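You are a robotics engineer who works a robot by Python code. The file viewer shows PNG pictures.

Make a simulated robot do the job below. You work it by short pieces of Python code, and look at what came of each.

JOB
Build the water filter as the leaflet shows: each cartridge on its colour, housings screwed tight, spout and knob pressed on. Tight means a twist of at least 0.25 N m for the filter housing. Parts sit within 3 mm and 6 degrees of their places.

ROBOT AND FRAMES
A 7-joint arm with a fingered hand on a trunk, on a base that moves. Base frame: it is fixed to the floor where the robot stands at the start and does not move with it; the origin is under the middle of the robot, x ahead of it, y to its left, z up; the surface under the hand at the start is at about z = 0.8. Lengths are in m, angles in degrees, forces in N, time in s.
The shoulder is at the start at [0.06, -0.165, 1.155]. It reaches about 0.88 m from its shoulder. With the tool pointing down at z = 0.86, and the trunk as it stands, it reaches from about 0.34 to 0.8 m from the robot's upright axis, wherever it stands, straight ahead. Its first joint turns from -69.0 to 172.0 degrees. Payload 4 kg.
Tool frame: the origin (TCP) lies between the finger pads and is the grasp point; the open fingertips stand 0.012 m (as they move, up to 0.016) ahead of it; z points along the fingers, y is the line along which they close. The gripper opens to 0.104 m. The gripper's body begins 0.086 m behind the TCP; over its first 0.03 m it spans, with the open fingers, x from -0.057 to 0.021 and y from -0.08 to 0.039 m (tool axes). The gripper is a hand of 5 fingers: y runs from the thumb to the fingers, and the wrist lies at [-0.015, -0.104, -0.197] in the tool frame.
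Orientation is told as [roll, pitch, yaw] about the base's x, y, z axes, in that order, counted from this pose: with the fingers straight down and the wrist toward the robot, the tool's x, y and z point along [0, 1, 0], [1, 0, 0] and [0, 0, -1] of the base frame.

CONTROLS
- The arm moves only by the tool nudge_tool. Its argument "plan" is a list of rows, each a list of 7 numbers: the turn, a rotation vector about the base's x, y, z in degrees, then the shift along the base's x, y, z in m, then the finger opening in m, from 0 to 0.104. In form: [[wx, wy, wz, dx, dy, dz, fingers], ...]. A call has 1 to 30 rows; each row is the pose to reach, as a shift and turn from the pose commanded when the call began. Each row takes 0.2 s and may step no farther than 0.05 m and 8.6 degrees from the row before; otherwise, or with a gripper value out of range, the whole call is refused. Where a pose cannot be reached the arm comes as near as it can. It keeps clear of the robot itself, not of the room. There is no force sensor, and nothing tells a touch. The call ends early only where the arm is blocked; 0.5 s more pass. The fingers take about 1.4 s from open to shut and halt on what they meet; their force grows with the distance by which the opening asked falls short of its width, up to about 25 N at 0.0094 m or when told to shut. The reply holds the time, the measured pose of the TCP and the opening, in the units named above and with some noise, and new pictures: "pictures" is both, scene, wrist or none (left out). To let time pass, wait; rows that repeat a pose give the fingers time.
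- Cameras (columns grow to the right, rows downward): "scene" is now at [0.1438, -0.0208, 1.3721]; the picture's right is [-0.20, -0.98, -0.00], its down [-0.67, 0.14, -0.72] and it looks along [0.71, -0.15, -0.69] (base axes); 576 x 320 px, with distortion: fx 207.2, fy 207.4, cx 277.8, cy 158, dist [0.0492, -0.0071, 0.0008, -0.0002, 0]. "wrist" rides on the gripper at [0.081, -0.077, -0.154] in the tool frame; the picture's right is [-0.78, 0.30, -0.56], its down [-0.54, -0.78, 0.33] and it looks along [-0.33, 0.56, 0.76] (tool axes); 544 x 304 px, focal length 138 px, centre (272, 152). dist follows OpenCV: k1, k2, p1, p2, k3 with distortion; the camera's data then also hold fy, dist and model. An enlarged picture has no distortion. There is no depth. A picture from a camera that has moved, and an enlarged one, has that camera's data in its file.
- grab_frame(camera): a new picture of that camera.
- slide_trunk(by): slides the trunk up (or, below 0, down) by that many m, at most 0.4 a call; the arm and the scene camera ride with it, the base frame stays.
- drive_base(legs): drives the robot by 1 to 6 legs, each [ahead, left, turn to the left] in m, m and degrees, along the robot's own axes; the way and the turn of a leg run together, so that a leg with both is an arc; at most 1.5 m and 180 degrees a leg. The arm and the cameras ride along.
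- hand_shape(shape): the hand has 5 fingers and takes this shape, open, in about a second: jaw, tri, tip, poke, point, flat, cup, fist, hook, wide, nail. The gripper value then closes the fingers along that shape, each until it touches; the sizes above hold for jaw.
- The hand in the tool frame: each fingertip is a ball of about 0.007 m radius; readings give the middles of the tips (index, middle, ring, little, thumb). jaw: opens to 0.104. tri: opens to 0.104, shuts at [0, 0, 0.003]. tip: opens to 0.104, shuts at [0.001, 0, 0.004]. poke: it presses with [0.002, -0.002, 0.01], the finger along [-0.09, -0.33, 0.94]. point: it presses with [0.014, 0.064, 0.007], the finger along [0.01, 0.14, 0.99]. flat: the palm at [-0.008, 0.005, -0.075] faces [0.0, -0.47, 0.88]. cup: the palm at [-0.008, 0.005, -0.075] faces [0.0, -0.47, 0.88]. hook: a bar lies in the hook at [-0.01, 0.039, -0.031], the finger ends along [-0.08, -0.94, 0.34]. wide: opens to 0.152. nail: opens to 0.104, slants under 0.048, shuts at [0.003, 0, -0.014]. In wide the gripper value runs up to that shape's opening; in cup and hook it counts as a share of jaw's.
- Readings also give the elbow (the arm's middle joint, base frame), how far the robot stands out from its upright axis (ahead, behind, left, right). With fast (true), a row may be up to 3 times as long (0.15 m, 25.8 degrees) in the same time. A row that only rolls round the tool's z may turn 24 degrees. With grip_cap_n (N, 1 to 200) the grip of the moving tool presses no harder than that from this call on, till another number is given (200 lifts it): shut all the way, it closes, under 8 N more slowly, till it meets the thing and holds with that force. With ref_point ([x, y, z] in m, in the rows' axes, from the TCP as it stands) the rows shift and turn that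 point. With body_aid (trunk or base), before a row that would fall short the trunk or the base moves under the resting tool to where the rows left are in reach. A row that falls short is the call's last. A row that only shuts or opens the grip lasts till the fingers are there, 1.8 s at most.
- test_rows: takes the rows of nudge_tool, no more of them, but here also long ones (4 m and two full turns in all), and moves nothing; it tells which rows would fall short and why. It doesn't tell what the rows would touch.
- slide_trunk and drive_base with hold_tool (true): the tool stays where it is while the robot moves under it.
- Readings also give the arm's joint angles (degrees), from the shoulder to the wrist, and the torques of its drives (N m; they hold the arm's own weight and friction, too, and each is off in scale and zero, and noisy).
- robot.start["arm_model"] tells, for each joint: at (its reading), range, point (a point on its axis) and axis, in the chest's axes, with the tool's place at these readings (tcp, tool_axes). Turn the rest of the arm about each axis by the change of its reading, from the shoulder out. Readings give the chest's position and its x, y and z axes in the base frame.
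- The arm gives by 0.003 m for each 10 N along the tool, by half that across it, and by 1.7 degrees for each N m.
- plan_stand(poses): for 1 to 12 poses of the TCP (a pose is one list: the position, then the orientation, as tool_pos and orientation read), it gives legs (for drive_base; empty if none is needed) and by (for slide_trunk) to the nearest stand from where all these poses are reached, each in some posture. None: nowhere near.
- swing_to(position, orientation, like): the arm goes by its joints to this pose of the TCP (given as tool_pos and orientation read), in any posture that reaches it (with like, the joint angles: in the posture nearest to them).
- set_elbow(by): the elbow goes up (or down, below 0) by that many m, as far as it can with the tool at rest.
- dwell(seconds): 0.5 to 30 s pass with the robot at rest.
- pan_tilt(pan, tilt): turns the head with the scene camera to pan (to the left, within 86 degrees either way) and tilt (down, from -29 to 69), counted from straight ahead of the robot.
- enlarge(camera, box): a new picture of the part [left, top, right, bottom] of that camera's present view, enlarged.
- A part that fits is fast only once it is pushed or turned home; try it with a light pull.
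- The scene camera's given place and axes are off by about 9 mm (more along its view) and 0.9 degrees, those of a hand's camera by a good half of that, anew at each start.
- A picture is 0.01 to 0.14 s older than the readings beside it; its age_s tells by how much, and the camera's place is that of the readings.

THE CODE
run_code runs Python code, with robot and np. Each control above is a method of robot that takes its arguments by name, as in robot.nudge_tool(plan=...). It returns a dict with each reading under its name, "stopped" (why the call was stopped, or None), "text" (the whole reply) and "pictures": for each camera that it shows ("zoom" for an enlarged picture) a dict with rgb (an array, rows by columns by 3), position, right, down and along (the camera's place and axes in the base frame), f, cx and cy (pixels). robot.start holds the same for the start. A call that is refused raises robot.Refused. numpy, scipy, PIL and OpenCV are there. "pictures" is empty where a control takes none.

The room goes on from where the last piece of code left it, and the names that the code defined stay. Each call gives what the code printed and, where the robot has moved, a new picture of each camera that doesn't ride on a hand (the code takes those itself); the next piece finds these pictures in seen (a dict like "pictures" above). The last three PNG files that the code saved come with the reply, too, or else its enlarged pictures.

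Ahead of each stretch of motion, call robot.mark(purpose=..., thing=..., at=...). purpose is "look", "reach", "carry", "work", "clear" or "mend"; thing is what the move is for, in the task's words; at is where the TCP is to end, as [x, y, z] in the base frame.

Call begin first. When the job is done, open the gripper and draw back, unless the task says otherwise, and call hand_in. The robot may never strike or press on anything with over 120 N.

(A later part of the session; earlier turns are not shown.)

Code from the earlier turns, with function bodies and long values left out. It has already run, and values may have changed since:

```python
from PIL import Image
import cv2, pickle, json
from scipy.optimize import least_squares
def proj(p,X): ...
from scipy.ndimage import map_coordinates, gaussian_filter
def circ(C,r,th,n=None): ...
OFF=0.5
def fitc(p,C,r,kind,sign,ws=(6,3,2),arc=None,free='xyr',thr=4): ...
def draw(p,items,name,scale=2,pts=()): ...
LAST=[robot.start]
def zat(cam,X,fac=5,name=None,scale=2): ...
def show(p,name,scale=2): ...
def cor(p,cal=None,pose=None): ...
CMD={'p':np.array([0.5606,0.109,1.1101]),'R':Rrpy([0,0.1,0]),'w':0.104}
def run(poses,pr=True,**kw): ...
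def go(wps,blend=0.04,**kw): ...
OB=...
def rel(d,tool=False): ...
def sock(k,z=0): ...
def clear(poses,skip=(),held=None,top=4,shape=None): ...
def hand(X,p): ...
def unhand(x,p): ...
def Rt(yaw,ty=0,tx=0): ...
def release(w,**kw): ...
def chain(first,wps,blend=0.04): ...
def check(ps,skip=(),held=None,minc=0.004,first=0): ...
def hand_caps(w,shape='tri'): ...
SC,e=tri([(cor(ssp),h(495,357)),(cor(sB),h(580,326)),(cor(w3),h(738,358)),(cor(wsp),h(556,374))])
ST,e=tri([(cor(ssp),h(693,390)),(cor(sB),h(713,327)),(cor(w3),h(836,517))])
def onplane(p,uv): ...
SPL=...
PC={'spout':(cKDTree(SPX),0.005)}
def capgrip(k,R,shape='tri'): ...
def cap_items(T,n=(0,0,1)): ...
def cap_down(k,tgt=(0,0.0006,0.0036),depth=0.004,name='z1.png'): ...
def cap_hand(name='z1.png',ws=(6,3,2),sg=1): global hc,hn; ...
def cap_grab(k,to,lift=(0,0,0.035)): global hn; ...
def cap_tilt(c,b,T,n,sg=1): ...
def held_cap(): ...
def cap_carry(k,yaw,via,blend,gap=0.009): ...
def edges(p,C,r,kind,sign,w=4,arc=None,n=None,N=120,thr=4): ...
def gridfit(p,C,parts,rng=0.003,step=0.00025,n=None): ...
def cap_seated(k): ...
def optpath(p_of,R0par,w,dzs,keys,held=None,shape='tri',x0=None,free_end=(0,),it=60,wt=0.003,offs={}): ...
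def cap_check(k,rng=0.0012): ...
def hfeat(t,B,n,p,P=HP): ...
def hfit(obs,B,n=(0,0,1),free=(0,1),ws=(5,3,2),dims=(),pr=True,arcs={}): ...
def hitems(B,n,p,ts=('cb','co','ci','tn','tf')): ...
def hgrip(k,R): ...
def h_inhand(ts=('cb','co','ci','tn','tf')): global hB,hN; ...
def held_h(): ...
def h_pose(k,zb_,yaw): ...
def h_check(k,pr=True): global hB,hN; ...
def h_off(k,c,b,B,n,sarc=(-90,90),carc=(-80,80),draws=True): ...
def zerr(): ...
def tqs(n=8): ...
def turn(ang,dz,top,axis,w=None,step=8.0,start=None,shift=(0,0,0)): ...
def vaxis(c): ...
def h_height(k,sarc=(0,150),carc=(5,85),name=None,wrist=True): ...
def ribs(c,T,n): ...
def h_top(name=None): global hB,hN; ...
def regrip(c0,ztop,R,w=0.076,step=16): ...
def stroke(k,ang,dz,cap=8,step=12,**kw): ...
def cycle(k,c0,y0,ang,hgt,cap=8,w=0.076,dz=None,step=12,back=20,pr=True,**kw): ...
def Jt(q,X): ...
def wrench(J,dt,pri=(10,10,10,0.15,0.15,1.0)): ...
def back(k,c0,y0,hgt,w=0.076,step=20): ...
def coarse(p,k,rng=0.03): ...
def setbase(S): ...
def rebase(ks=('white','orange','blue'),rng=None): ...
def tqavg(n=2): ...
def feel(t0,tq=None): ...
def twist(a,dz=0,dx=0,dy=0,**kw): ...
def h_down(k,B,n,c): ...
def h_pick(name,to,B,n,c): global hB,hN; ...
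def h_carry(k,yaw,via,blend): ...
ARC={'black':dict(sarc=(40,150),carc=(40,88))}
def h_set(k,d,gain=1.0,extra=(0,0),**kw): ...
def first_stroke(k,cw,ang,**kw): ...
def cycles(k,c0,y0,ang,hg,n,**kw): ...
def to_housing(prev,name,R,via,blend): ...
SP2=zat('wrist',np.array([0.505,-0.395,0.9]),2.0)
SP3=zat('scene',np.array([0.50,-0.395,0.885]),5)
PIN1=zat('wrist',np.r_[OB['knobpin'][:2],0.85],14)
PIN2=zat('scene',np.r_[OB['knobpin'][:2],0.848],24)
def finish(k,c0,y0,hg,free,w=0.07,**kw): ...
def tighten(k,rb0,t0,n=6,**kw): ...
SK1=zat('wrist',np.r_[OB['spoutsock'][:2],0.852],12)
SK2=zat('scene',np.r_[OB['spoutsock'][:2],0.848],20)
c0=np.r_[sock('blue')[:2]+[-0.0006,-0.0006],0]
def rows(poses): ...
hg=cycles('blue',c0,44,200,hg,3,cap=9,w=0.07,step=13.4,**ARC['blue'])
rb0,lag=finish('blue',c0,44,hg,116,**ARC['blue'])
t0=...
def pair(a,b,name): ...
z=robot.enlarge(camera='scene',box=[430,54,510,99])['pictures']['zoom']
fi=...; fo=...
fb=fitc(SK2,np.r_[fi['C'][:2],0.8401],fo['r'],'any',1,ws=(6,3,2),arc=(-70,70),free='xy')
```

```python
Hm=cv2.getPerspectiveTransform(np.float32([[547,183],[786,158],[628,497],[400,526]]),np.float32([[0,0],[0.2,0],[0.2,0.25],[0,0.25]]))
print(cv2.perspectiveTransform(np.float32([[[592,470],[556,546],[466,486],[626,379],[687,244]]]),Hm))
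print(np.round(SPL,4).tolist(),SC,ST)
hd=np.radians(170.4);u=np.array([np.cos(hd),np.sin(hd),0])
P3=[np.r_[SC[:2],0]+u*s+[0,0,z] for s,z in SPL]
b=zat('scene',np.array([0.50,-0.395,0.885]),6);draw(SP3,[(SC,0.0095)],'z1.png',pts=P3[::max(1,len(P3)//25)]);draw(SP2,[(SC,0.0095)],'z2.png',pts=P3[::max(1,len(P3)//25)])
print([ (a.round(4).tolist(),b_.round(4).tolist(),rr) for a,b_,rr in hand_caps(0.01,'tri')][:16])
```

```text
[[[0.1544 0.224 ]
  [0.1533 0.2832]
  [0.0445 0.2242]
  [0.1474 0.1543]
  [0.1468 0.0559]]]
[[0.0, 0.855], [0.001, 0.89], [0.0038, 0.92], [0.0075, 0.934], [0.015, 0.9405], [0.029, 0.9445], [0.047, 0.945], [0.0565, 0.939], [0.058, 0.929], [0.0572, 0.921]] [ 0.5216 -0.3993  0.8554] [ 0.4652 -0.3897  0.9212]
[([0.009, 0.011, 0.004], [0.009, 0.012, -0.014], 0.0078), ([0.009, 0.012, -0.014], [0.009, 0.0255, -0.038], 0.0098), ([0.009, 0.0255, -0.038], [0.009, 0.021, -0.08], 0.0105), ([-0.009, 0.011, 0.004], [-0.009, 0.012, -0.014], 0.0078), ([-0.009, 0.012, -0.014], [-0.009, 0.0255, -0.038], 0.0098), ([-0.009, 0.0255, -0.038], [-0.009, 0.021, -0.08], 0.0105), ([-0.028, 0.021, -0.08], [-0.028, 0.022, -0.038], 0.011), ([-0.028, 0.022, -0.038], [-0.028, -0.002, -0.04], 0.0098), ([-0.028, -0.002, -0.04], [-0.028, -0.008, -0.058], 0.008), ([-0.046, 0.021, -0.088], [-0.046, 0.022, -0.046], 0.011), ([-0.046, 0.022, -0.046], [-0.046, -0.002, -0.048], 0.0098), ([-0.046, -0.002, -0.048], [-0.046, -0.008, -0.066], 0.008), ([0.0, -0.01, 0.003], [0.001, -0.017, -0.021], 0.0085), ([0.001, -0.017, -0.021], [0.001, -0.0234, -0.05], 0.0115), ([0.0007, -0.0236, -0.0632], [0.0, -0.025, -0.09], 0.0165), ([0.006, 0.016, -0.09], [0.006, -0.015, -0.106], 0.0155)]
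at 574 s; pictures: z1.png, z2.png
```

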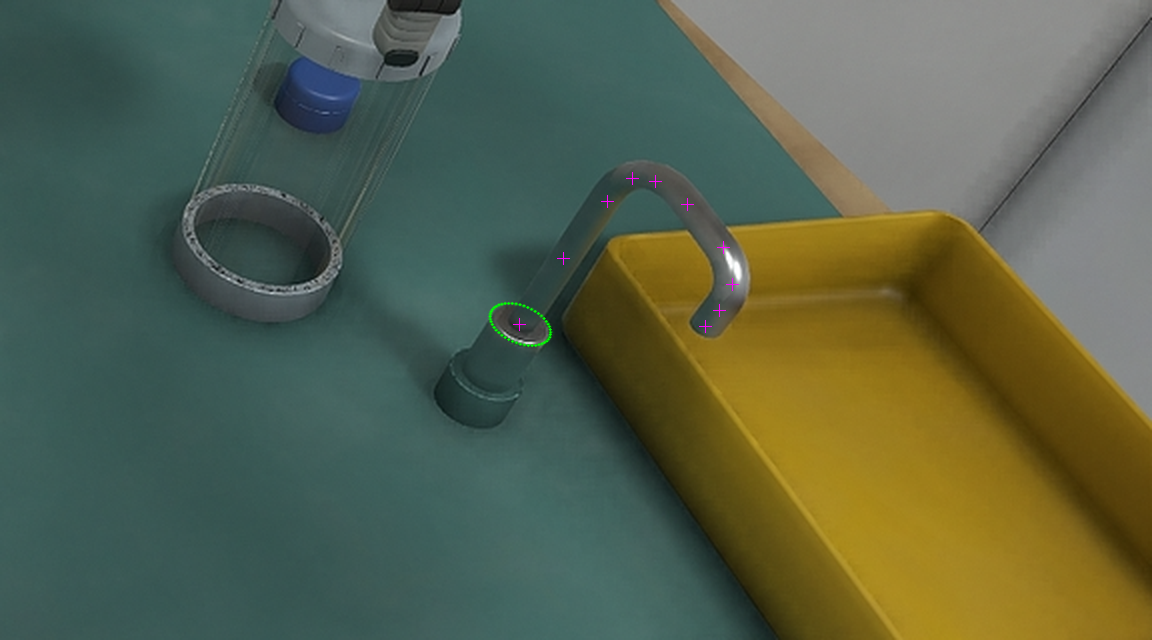

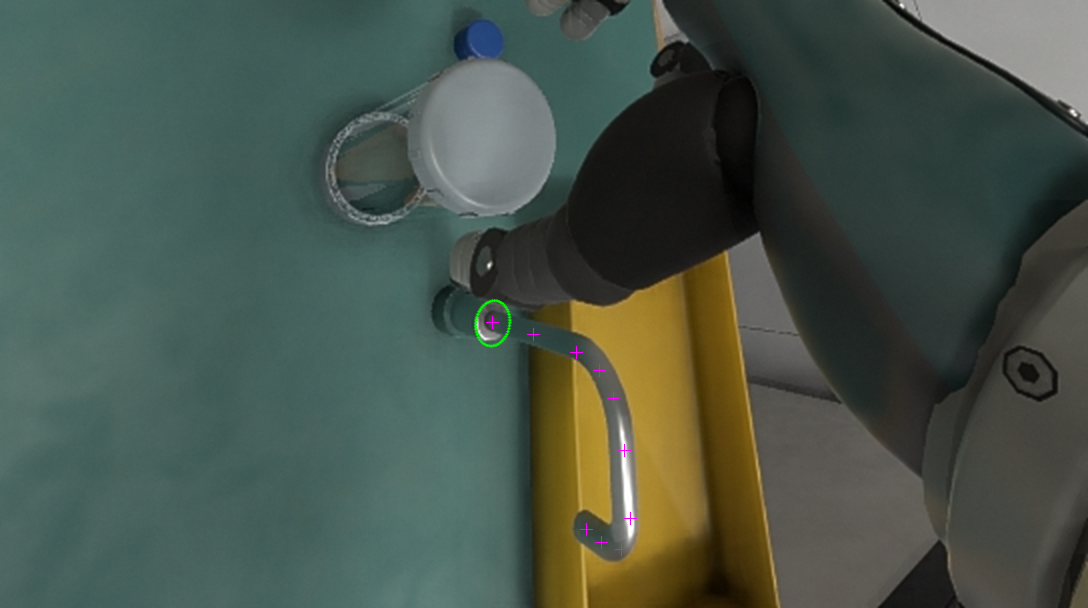

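```python
R=Rt(-99.6);Gs=np.r_[SC[:2],0]+u*0.024+[0,0,0.9435];g=Gs-R@[0,-0.0015,0.003];print(g,clear([(g,R,0.034)]))
p0=CMD['p'].copy()
ps=chain(release(0.07),[(p0+[0,0,0.037],None,None,0.025),(g+[0.008,0.03,0.075],R,0.034),(g+[0,0,0.028],R,None,0.02)],[0.02,0.035])
check(ps,first=2)
robot.mark(purpose='clear',thing='filter housing',at=list(map(float,ps[2][0])));run(ps[:3],pr=False)
robot.mark(purpose='reach',thing='spout',at=list(map(float,g)));r=run(ps[3:]);print(r['fingertips'])
rebase(('white','black','orange','blue'))
SP4=zat('wrist',np.array([0.51,-0.397,0.91]),3.2,'z1.png');SP5=zat('scene',np.array([0.50,-0.395,0.885]),5,'z2.png')
print([h_height(k,wrist=False,**ARC.get(k,{})) for k in ('white','black','orange','blue')])
```

```text
[ 0.4977 -0.3968  0.9465] [('spout', (0.007, 0)), ('tray', (0.0794, 0)), ('spoutfoot', (0.0808, 0)), ('holder', (0.1089, 0))]
17 rows: every row is in reach | [('h_blue', (0.0144, 0)), ('spout', (0.0208, 14)), ('c_blue', (0.0345, 0)), ('h_orange', (0.0367, 0))]
t 580.1 pos [0.4995, -0.3949, 0.9747] ori [0.0, -0.1, -99.6] w 0.0338 err mm [1.8 1.9 0.2] deg [-0.1  0.  -0. ] 
  q [118.3, 77.1, -126.9, 91.9, -118.5, 95.4, -66.7] tq [13.29, -9.8, 9.02, -0.75, -0.51, 0.21, 0.25] chz 1.1917
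[[0.0091, 0.0239, 0.0036], [-0.0088, 0.0236, 0.0036], [-0.0251, -0.0066, -0.0554], [-0.0364, -0.0081, -0.0618], [0.0, -0.0239, 0.0029]]
socket white shift mm [-0.3 -0.   0. ] {'do': 95} med 0.09
socket black shift mm [-0.2  0.   0. ] {'do': 100} med 0.1
socket orange shift mm [-0.  -0.1  0. ] {'do': 159} med 0.11
socket blue shift mm [-0.1 -0.1  0. ] {'do': 160} med 0.11
base moved in all by [4.6 8.6] mm -2.07 deg; residual 0.00016
[[np.float64(4.0), array([0.1, 0.1])], [np.float64(3.9), array([0. , 0.1])], [np.float64(3.9), array([-0., -0.])], [np.float64(3.9), array([ 0.2, -0.1])]]
at 580 s; pictures: scene, z1.png, z2.png
```

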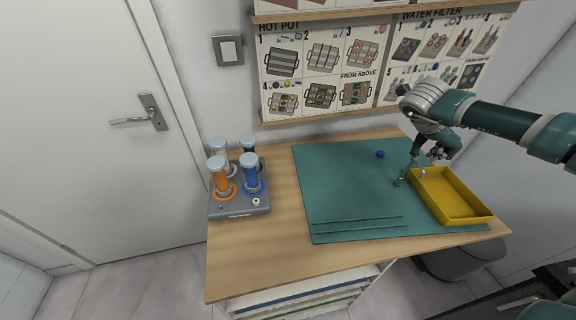

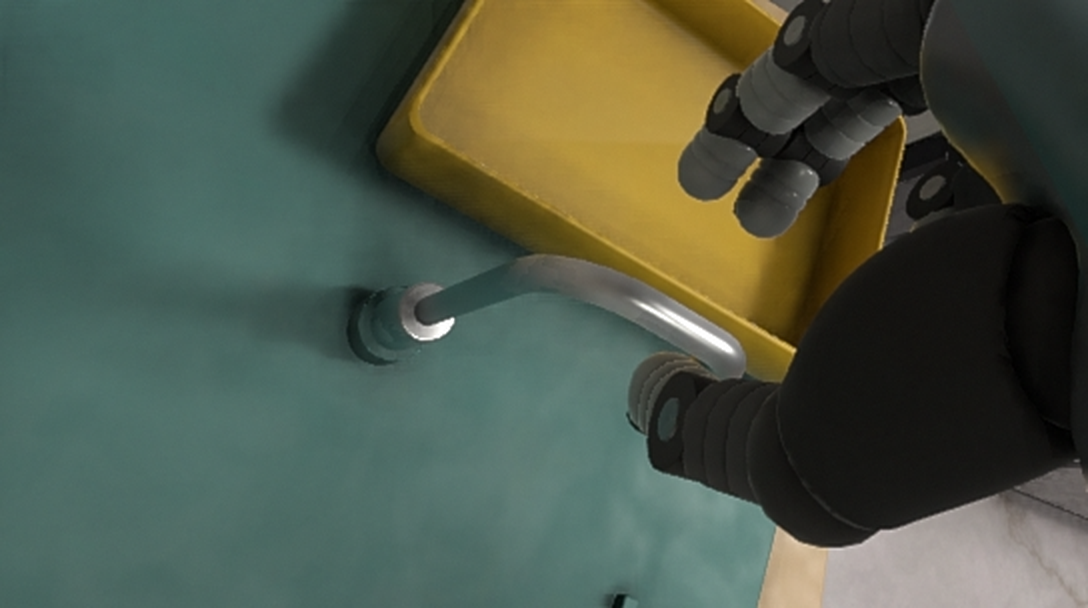

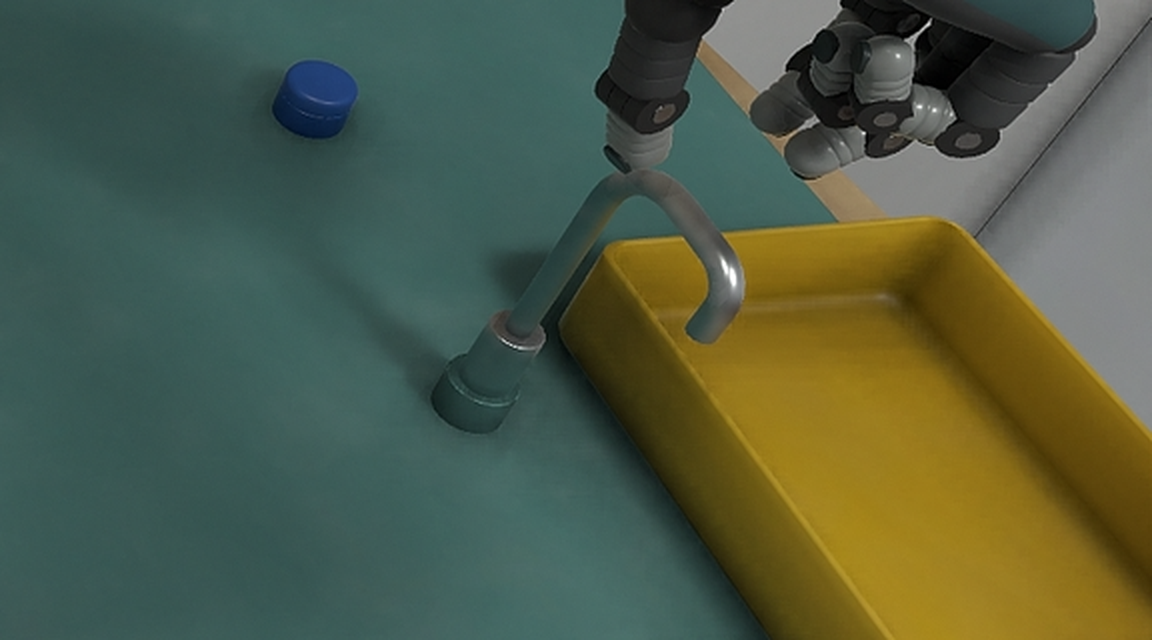

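```python
from scipy.interpolate import CubicSpline
SPM=dict(cp=np.array([[0.0,0.058],[0.0035,0.076],[0.013,0.0855],[0.028,0.0895],[0.046,0.090],[0.0555,0.0835],[0.0567,0.067]]),rt=0.0048,rc=0.009,hc=0.028,rp=0.005,lp=0.014)
def sp_line(M,n=70):
    cp=M['cp'];t=np.r_[0,np.cumsum(np.linalg.norm(np.diff(cp,axis=0),axis=1))];cs=CubicSpline(t,cp,bc_type=((1,[0,1.]),(2,[0,0])))
    return np.vstack([np.c_[np.zeros(22),np.linspace(0.008,cp[0,1],22,endpoint=False)],cs(np.linspace(0,t[-1],n))])
def sp_frame(x):
    a=np.r_[x[3:5],1];a/=np.linalg.norm(a);e=np.array([np.cos(x[5]),np.sin(x[5]),0]);e-=a*(a@e);return x[:3],a,e/np.linalg.norm(e)
def sp_pts(x,M):
    O,a,e=sp_frame(x);L=sp_line(M);return O+L[:,:1]*e+L[:,1:]*a
def sil(q,X,r):
    """both silhouette lines of a tube through X: pixels and outward normals"""
    T=np.gradient(X,axis=0);V=X-q['position'];N=np.cross(T,V);N/=np.linalg.norm(N,axis=1)[:,None];out=[]
    for sg in (1,-1):
        uv=proj(q,X+sg*r*N);nn=proj(q,X+sg*(r+0.0005)*N)-uv;tt=np.gradient(uv,axis=0);tt/=np.linalg.norm(tt,axis=1)[:,None];nn-=tt*(nn*tt).sum(1)[:,None];out.append((uv,nn/np.linalg.norm(nn,axis=1)[:,None]))
    return np.vstack([o[0] for o in out]),np.vstack([o[1] for o in out])
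def seek(p,uv,nn,w,thr=3):
    s=np.arange(-w-1,w+1.01,0.25);P=uv[:,None,:]+s[None,:,None]*nn[:,None,:];Hh,Ww=p['rgb'].shape[:2]
    V=np.stack([map_coordinates(gaussian_filter(p['rgb'][...,i].astype(float),0.7),[P[...,1]-OFF,P[...,0]-OFF],order=1,mode='nearest') for i in range(3)],-1)
    G=np.linalg.norm(V[:,4:]-V[:,:-4],axis=2)/np.sqrt(3);ss=s[2:-2];j=(np.sqrt(G)*np.exp(-0.5*(ss/(1.2*w))**2)).argmax(1);E=np.zeros_like(uv);ok=np.zeros(len(uv),bool)
    for i,jj in enumerate(j):
        if jj==0 or jj==len(ss)-1 or G[i,jj]<thr or not(3<uv[i,0]<Ww-3 and 3<uv[i,1]<Hh-3): continue
        lo,hi=max(jj-4,0),min(jj+5,len(ss));g=np.clip(G[i,lo:hi]-0.5*G[i,jj],0,None);E[i]=uv[i]+nn[i]*(g@ss[lo:hi])/g.sum();ok[i]=True
    return E,ok
def ring(q,C,r,a,arc=(0,360),n=40):
    a0=np.arctan2(q['position'][1]-C[1],q['position'][0]-C[0]);th=a0+np.radians(np.linspace(arc[0],arc[1],n,endpoint=False));uv=proj(q,circ(C,r,th,a));t=proj(q,circ(C,r,th+0.01,a))-uv;t/=np.linalg.norm(t,axis=1)[:,None];return uv,np.c_[t[:,1],-t[:,0]]
def sp_feats(q,x,M,parts):
    O,a,e=sp_frame(x);out=[]
    if 't' in parts: out.append(sil(q,sp_pts(x,M)[:-3],M['rt']))
    if 'c' in parts: out+= [ring(q,O,M['rc'],a,(-130,130),36),sil(q,O-a*np.linspace(0.002,M['hc']-0.002,12)[:,None],M['rc'])]
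    if 'b' in parts: out.append(ring(q,O-a*M['hc'],M['rc'],a,(-80,80),20))
    if 'p' in parts: out+=[ring(q,O-a*(M['hc']+M['lp']),M['rp'],a,(-80,80),14)]
    return np.vstack([o[0] for o in out]),np.vstack([o[1] for o in out])
def sp_fit(views,x,M,shape=(),ws=(6,3,2),off=0.001,free=range(6),pr=True):
    x=np.array(x,float);M=dict(M);free=list(free);qs=[cor(p) for p,_ in views];nv=len(views);offs=np.zeros((nv,3))
    def unpack(v):
        y=x.copy();y[free]=v[:len(free)];i=len(free);MM=dict(M)
        for k in shape:
            if k=='cp': MM['cp']=M['cp']+np.vstack([[0,0],v[i:i+12].reshape(6,2)]);i+=12
            else: MM[k]=v[i];i+=1
        return y,MM,np.vstack([np.zeros(3),v[i:].reshape(-1,3)])
    v=np.r_[x[free],np.concatenate([np.zeros(12) if k=='cp' else [M[k]] for k in shape]+[[]]),np.zeros(3*nv-3)];sc=np.r_[np.array([1e-3]*3+[0.01]*3)[free],np.full(len(v)-len(free),1e-3)]
    for w in ws:
        y,MM,o=unpack(v);Es=[seek(p,*sp_feats(q,y+np.r_[oo,0,0,0],MM,pt),w) for (p,pt),q,oo in zip(views,qs,o)]
        def f(v_):
            y,MM,o=unpack(v_);R_=[]
            for (p,pt),q,oo,(E,ok) in zip(views,qs,o,Es):
                uv,nn=sp_feats(q,y+np.r_[oo,0,0,0],MM,pt);R_.append(((E-uv)*nn).sum(1)[ok])
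            return np.concatenate(R_+[o[1:].ravel()/off*0.4,(MM['cp']-M['cp']).ravel()/0.004*0.4])
        s=least_squares(f,v,loss='cauchy',f_scale=0.5,x_scale=sc);v=s.x
    y,MM,o=unpack(v)
    if pr: print('spout collar top',y[:3],'tilt',np.degrees(y[3:5]).round(1),'heading',round(np.degrees(y[5]),1),[int(e[1].sum()) for e in Es],'med',np.median(np.abs(s.fun)).round(2),(o[1:]*1e3).round(1).tolist())
    return y,MM,o
def sp_draw(p,x,M,parts,name,extra=()):
    draw(p,list(extra),name);im=np.array(Image.open(name));uv,_=sp_feats(cor(p),x,M,parts)
    for u_ in uv*2-0.5: cv2.circle(im,(int(u_[0]*16),int(u_[1]*16)),14,(255,0,255),-1,cv2.LINE_AA,4)
    Image.fromarray(im).save(name)
x0=np.r_[SC,-0.035,0.006,np.radians(170.4)]
xs,SPM,o=sp_fit([(SP5,'tc'),(SP3,'tc'),(SP4,'tc'),(SP2,'tc')],x0,SPM,shape=('cp','rt','rc'),ws=(5,3,2,2));print(SPM)
sp_draw(SP5,xs,SPM,'tc','z1.png');sp_draw(SP4,xs+np.r_[o[2],0,0,0],SPM,'tc','z2.png');sp_draw(SP2,xs+np.r_[o[3],0,0,0],SPM,'tc','z3.png')
```

```text
spout collar top [ 0.5224 -0.4012  0.8534] tilt [-2.   0.4] heading 170.3 [226, 224, 226, 237] med 0.18 [[0.1, 0.1, 0.1], [0.9, 2.0, -0.8], [-0.1, 1.3, -0.7]]
{'cp': array([[0.    , 0.058 ],
       [0.0013, 0.0747],
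       [0.0148, 0.0891],
       [0.0364, 0.0909],
       [0.0462, 0.0905],
       [0.0494, 0.0893],
       [0.0545, 0.066 ]]), 'rt': np.float64(0.0044329637248409865), 'rc': np.float64(0.008816722413045314), 'hc': 0.028, 'rp': 0.005, 'lp': 0.014}
at 580 s; pictures: z1.png, z2.png, z3.png
```

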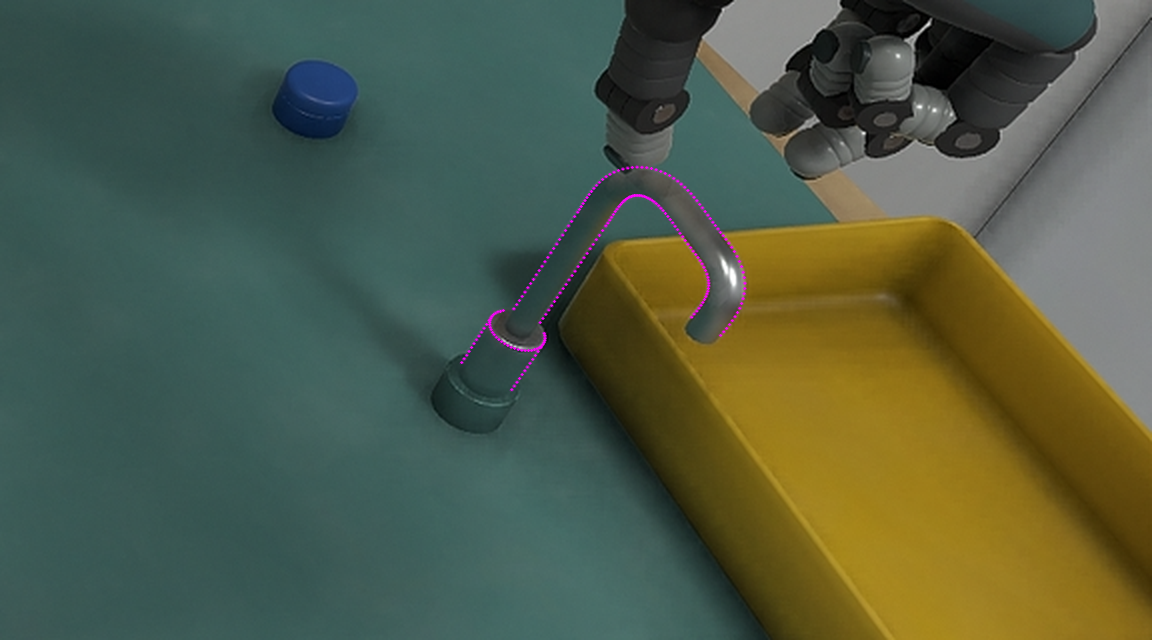

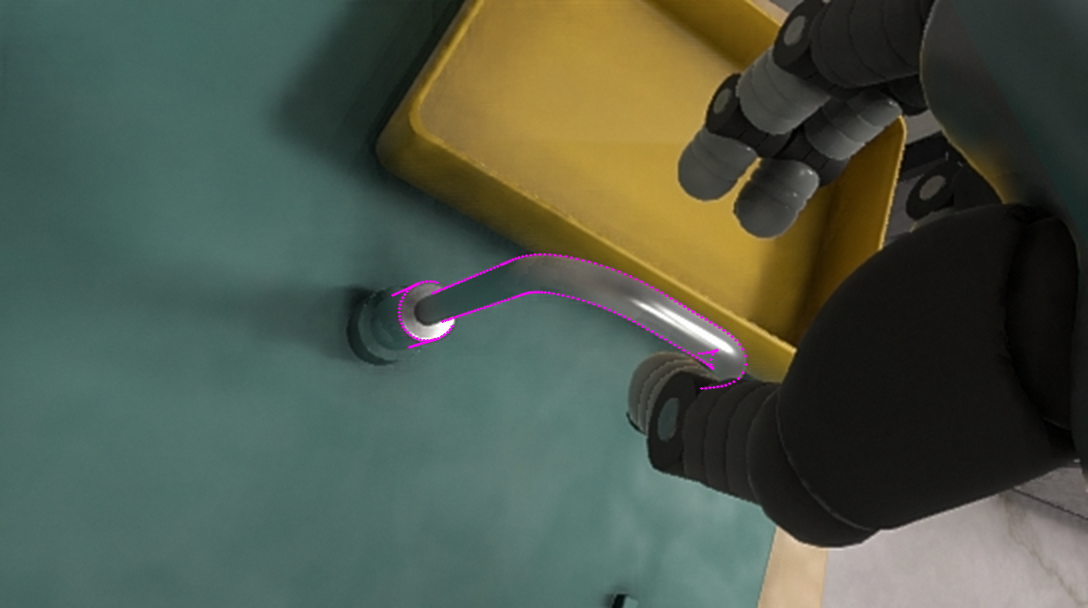

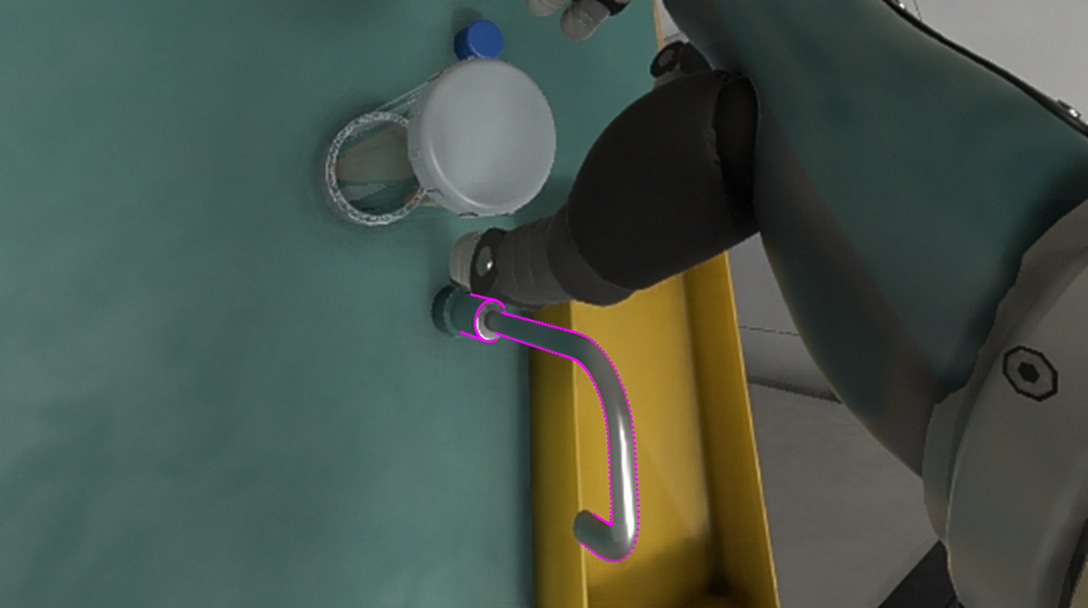

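```python
L=sp_line(SPM);SG_=0.026;HG=np.interp(SG_,L[30:70,0],L[30:70,1]);print(HG)
def sp_inhand(x,c):
    O,a,e=sp_frame(x);ho=hand(O,c);ha=hand(O+a,c)-ho;he=hand(O+e,c)-ho;print('in hand: grip point',ho+he*SG_+ha*HG,'riser',ha,'out',he);return ho,ha,he
xw=xs+np.r_[o[2],0,0,0];ho,ha,he=sp_inhand(xw,SP4);D=CMD['R']@(ho+he*SG_+ha*HG-[0,-0.0005,0.0032])
r=go([(rel([D[0],D[1],D[2]+0.012]),None,None,0.014),(rel(D),None,None,0.006)],0.003);print(r['fingertips'])
c=zat('wrist',np.array([0.51,-0.397,0.91]),3.2);b=zat('scene',np.array([0.50,-0.395,0.9]),5)
xw,_,o2=sp_fit([(c,'tc'),(b,'tc')],xw,SPM);ho,ha,he=sp_inhand(xw,c);sp_draw(c,xw,SPM,'tc','z1.png');show(b,'z2.png')
```

```text
0.09099922280868311
in hand: grip point [-0.0046 -0.0006  0.032 ] riser [-0.036  -0.0026 -0.9993] out [-0.9993 -0.001   0.036 ]
t 581.3 pos [0.4946, -0.3945, 0.947] ori [-0.1, -0.1, -99.8] w 0.0338 err mm [1.4 1.4 1.3] deg [-0.1  0.1 -0.2] 
  q [115.0, 77.3, -127.6, 92.5, -119.2, 92.4, -64.1] tq [13.64, -8.4, 8.58, -1.28, -0.6, 0.16, 0.23] chz 1.1917
[[0.0091, 0.0239, 0.0036], [-0.0088, 0.0236, 0.0036], [-0.0251, -0.0066, -0.0554], [-0.0364, -0.0081, -0.0618], [0.0, -0.0239, 0.0029]]
spout collar top [ 0.5226 -0.3998  0.8527] tilt [-2.1  0.5] heading 170.4 [216, 209] med 0.22 [[0.0, -1.7, 0.4]]
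in hand: grip point [-0.0007  0.0004  0.0046] riser [-0.0389 -0.0008 -0.9992] out [-0.9992  0.0009  0.0389]
at 581 s; pictures: scene, z1.png, z2.png
```

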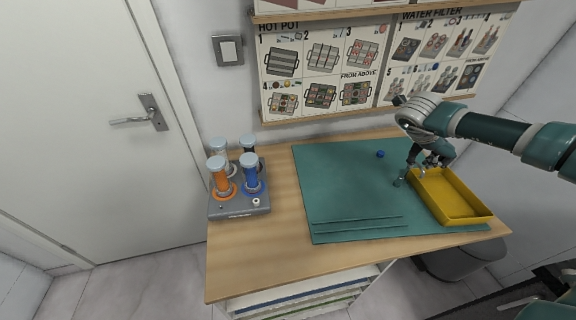

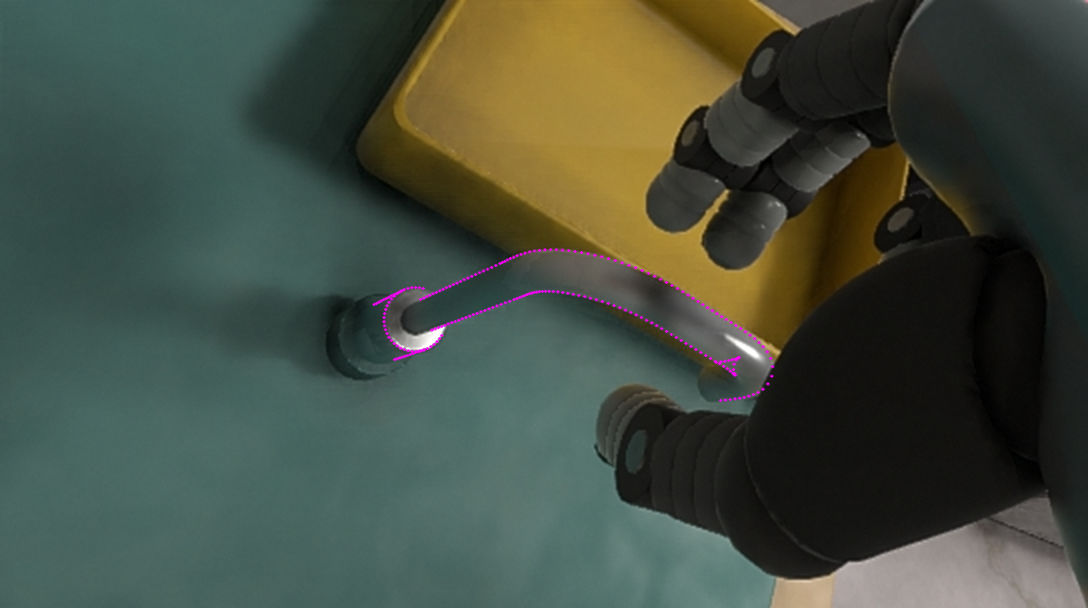

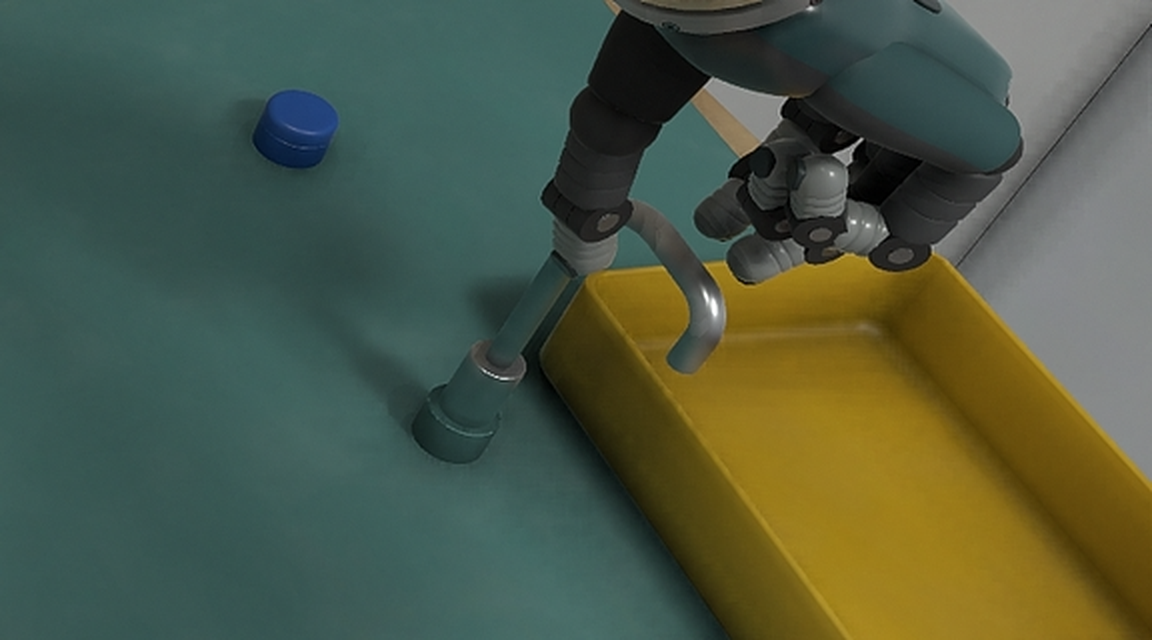

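```python
r=run([(rel([0,0,-0.002]),CMD['R'],0.024),(rel([0,0,-0.002]),CMD['R'],0.0)],grip_cap_n=14);print(r['fingertips'])
c=zat('wrist',np.array([0.51,-0.397,0.91]),3.2);b=zat('scene',np.array([0.50,-0.395,0.9]),5)
xw,_,o2=sp_fit([(c,'tc'),(b,'tc')],xw,SPM);ho,ha,he=sp_inhand(xw,c);sp_draw(c,xw,SPM,'tc','z1.png');show(b,'z2.png')
```

```text
t 582.9 pos [0.4954, -0.3943, 0.9445] ori [0.1, -0.1, -99.5] w 0.0042 err mm [2.2 1.6 0.8] deg [-0.1 -0.1  0.1] 
  q [114.7, 77.3, -127.7, 92.4, -119.3, 92.0, -63.9] tq [13.56, -8.32, 8.36, -0.8, -0.57, 0.35, 0.22] chz 1.1917
[[0.0086, 0.0085, 0.0041], [-0.0091, 0.009, 0.0041], [-0.0251, -0.0066, -0.0554], [-0.0364, -0.0081, -0.0618], [0.0004, -0.0112, 0.0025]]
spout collar top [ 0.5234 -0.3997  0.8535] tilt [-1.9  0.9] heading 171.1 [188, 196] med 0.22 [[-0.5, -2.1, -0.6]]
in hand: grip point [ 0.     -0.0015  0.0004] riser [-0.0369 -0.0108 -0.9993] out [-0.9992  0.0142  0.0368]
at 583 s; pictures: scene, z1.png, z2.png
```

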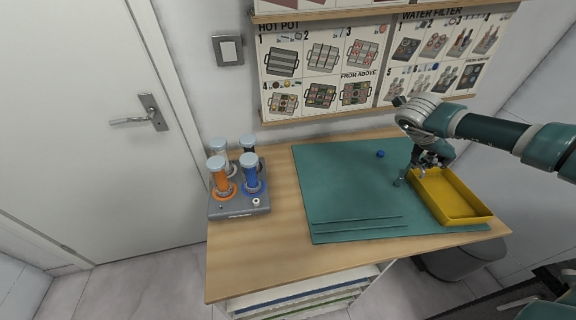

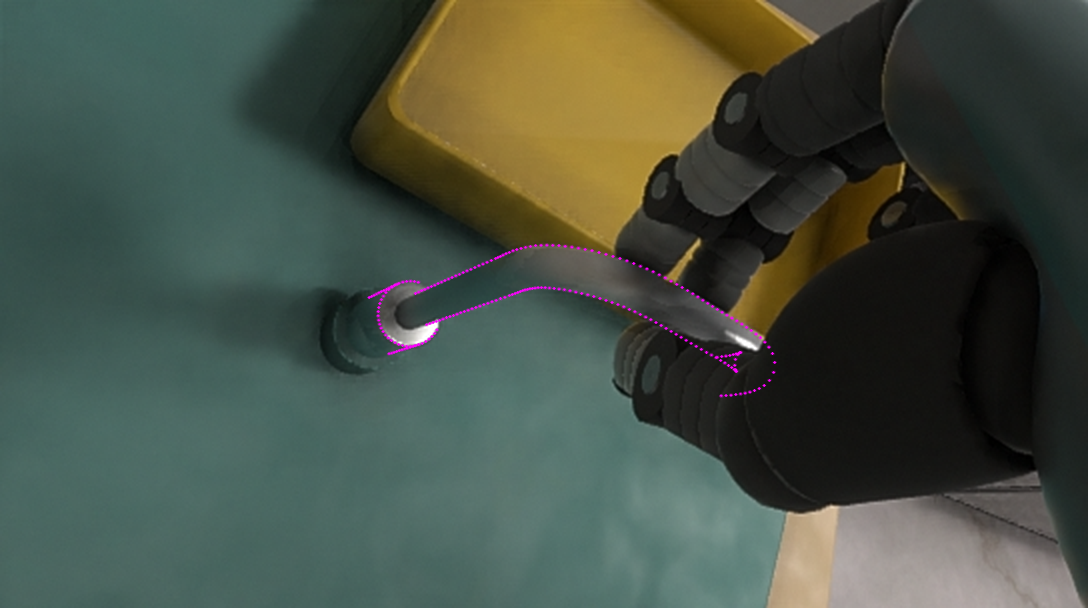

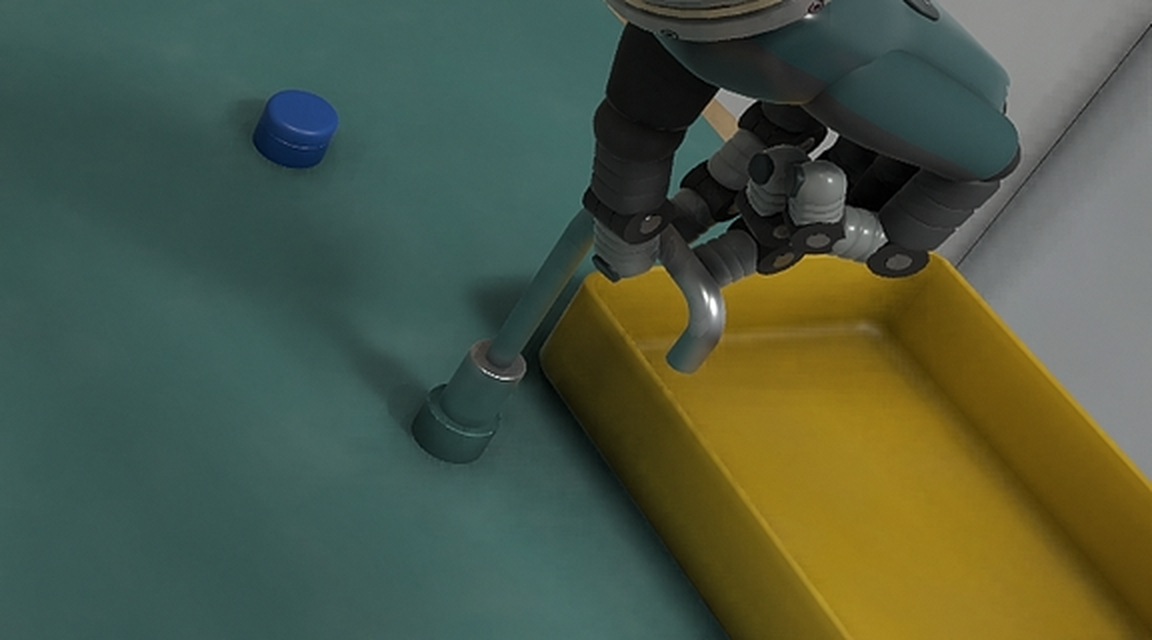

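```python
PC_sp=PC.pop('spout');OB.pop('spoutfoot')
robot.mark(purpose='carry',thing='spout',at=list(map(float,np.r_[OB['spoutsock'][:2],0.975]+u*0.026)))
r=go([(rel([-0.0006,0,0.02]),None,None,0.008),(rel([-0.001,0,0.05]),None,None,0.02)],0.005);print(r['fingertips'])
def sp_guess(c):
    O=unhand(ho,c);a=unhand(ho+ha,c)-O;e=unhand(ho+he,c)-O;return np.r_[O,a[:2]/a[2],np.arctan2(e[1],e[0])%(2*np.pi)]
def sp_views():
    p=np.array(LAST[0]['tool_pos']);return zat('wrist',p+[0.015,0,-0.035],3.2),zat('scene',p+[0.008,0,-0.065],4.5)
c,b=sp_views();xw=sp_guess(c);sp_draw(c,xw,SPM,'tc','z1.png');sp_draw(b,xw,SPM,'tc','z2.png');b2=zat('scene',xw[:3]-[0,0,0.022],14,'z3.png')
```

```text
t 584.4 pos [0.4928, -0.394, 0.9934] ori [0.1, 0.0, -99.5] w 0.0022 err mm [ 0.6  1.9 -0.3] deg [-0.  -0.1  0.1] 
  q [119.3, 78.5, -123.9, 93.4, -119.2, 98.9, -68.5] tq [13.16, -9.9, 9.33, -0.94, -0.65, 0.23, 0.27] chz 1.1917
[[0.008, 0.0098, 0.0048], [-0.0081, 0.008, 0.0039], [-0.0257, -0.0056, -0.0656], [-0.0371, -0.0061, -0.0694], [0.0, -0.0089, 0.0034]]
at 584 s; pictures: scene, z1.png, z2.png, z3.png
```

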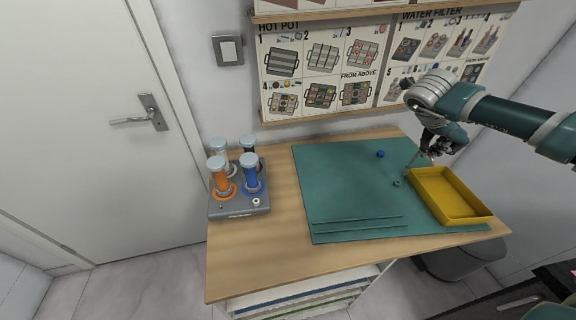

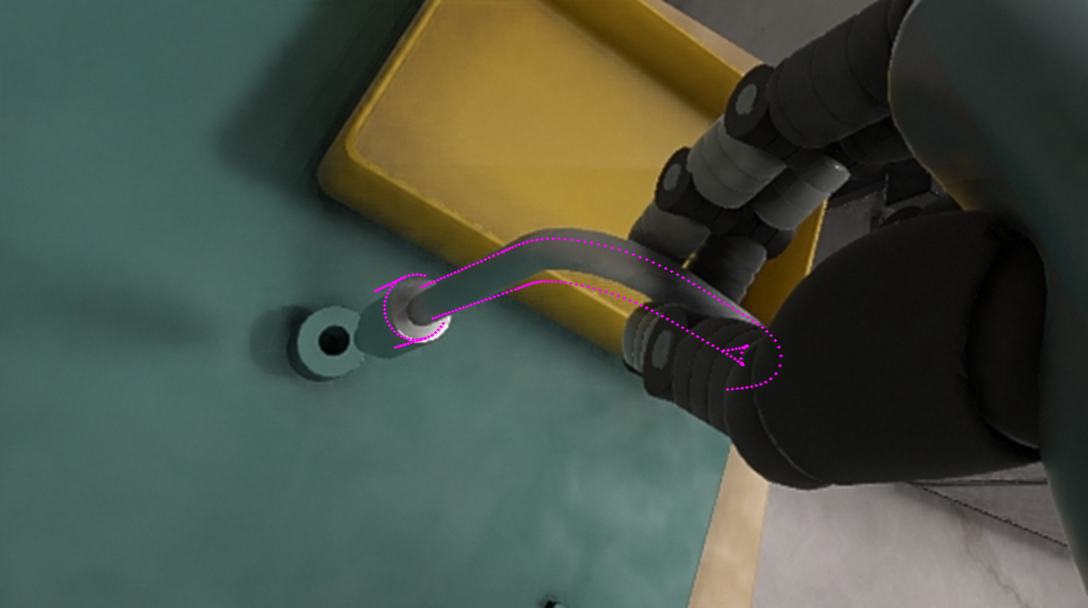

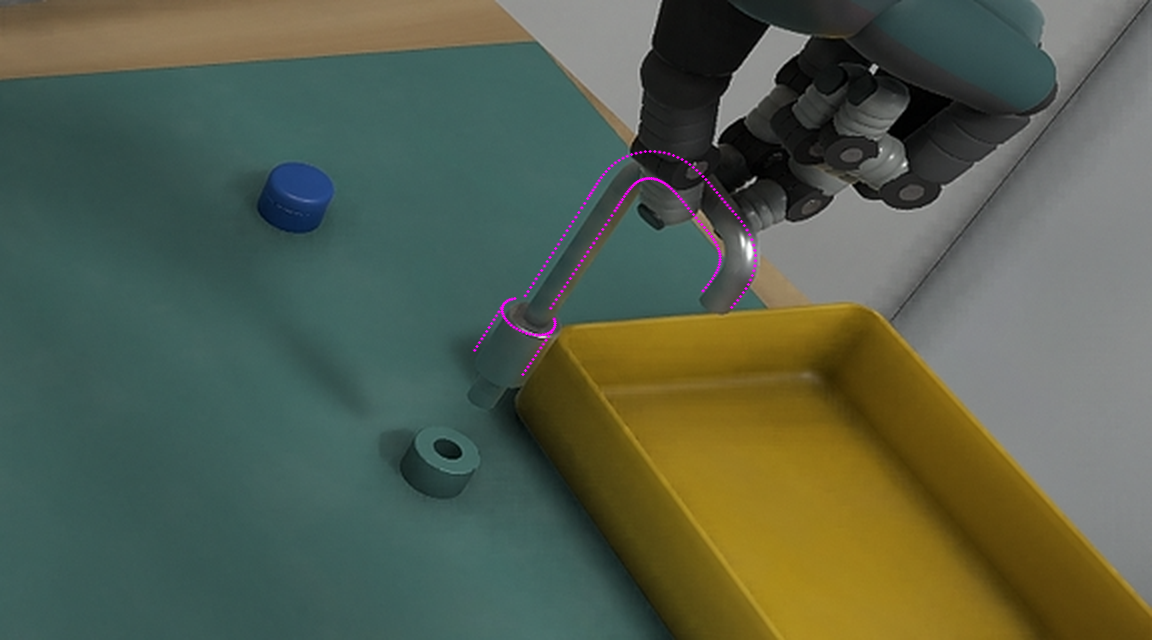

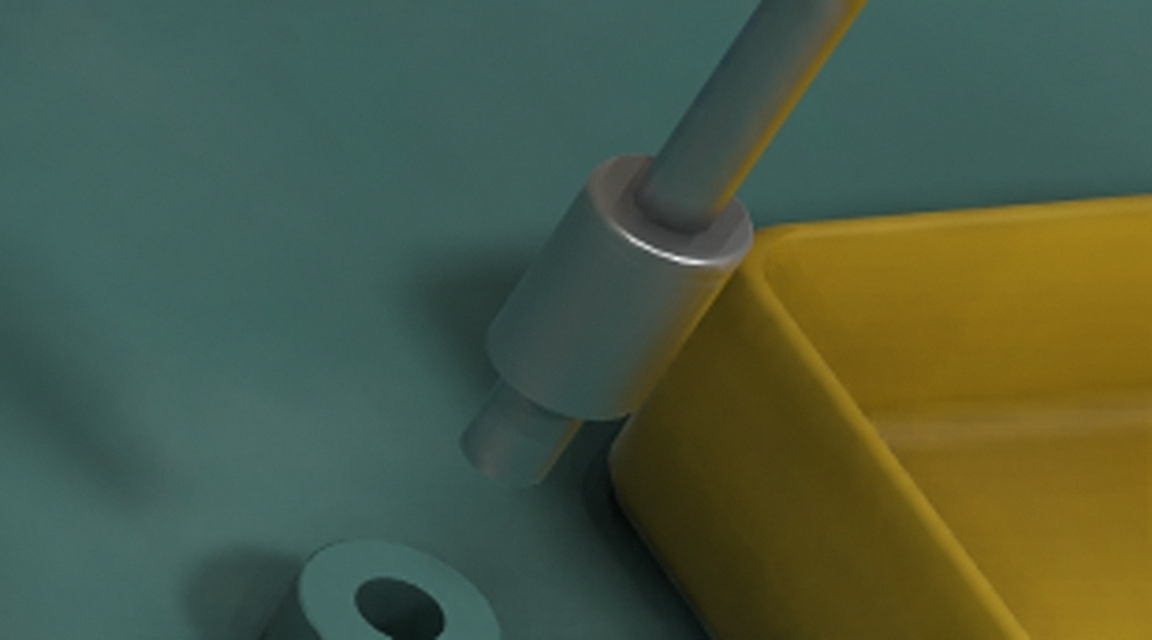

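```python
xw,_,o2=sp_fit([(c,'tc'),(b,'tc')],xw+np.r_[0.0005,-0.0005,0,0,0,0],SPM,ws=(8,4,2,2),off=0.0015);ho,ha,he=sp_inhand(xw,c);sp_draw(c,xw,SPM,'tc','z1.png');sp_draw(b,xw+np.r_[o2[1],0,0,0],SPM,'tc','z2.png')
M2=dict(SPM,hc=0.026,lp=0.014)
x2,M2,_=sp_fit([(b2,'cbp')],xw+np.r_[o2[1],0,0,0],M2,shape=('hc','lp','rc','rp'),free=(0,1),ws=(10,6,3,2));print({k:v for k,v in M2.items() if k!='cp'});sp_draw(b2,x2,M2,'cbp','z3.png')
```

```text
spout collar top [ 0.5201 -0.3982  0.9038] tilt [-1.1 -1.6] heading 167.2 [189, 214] med 0.17 [[1.0, -3.5, -1.5]]
in hand: grip point [0.0002 0.0005 0.0004] riser [-0.0149  0.0299 -0.9994] out [-0.9984 -0.0559  0.0132]
spout collar top [ 0.5216 -0.4019  0.9024] tilt [-1.1 -1.6] heading 167.2 [84] med 0.16 []
{'rt': np.float64(0.0044329637248409865), 'rc': np.float64(0.008953793377692214), 'hc': np.float64(0.02768653705199521), 'rp': np.float64(0.005082236253818727), 'lp': np.float64(0.016980174937185726)}
at 584 s; pictures: z1.png, z2.png, z3.png
```

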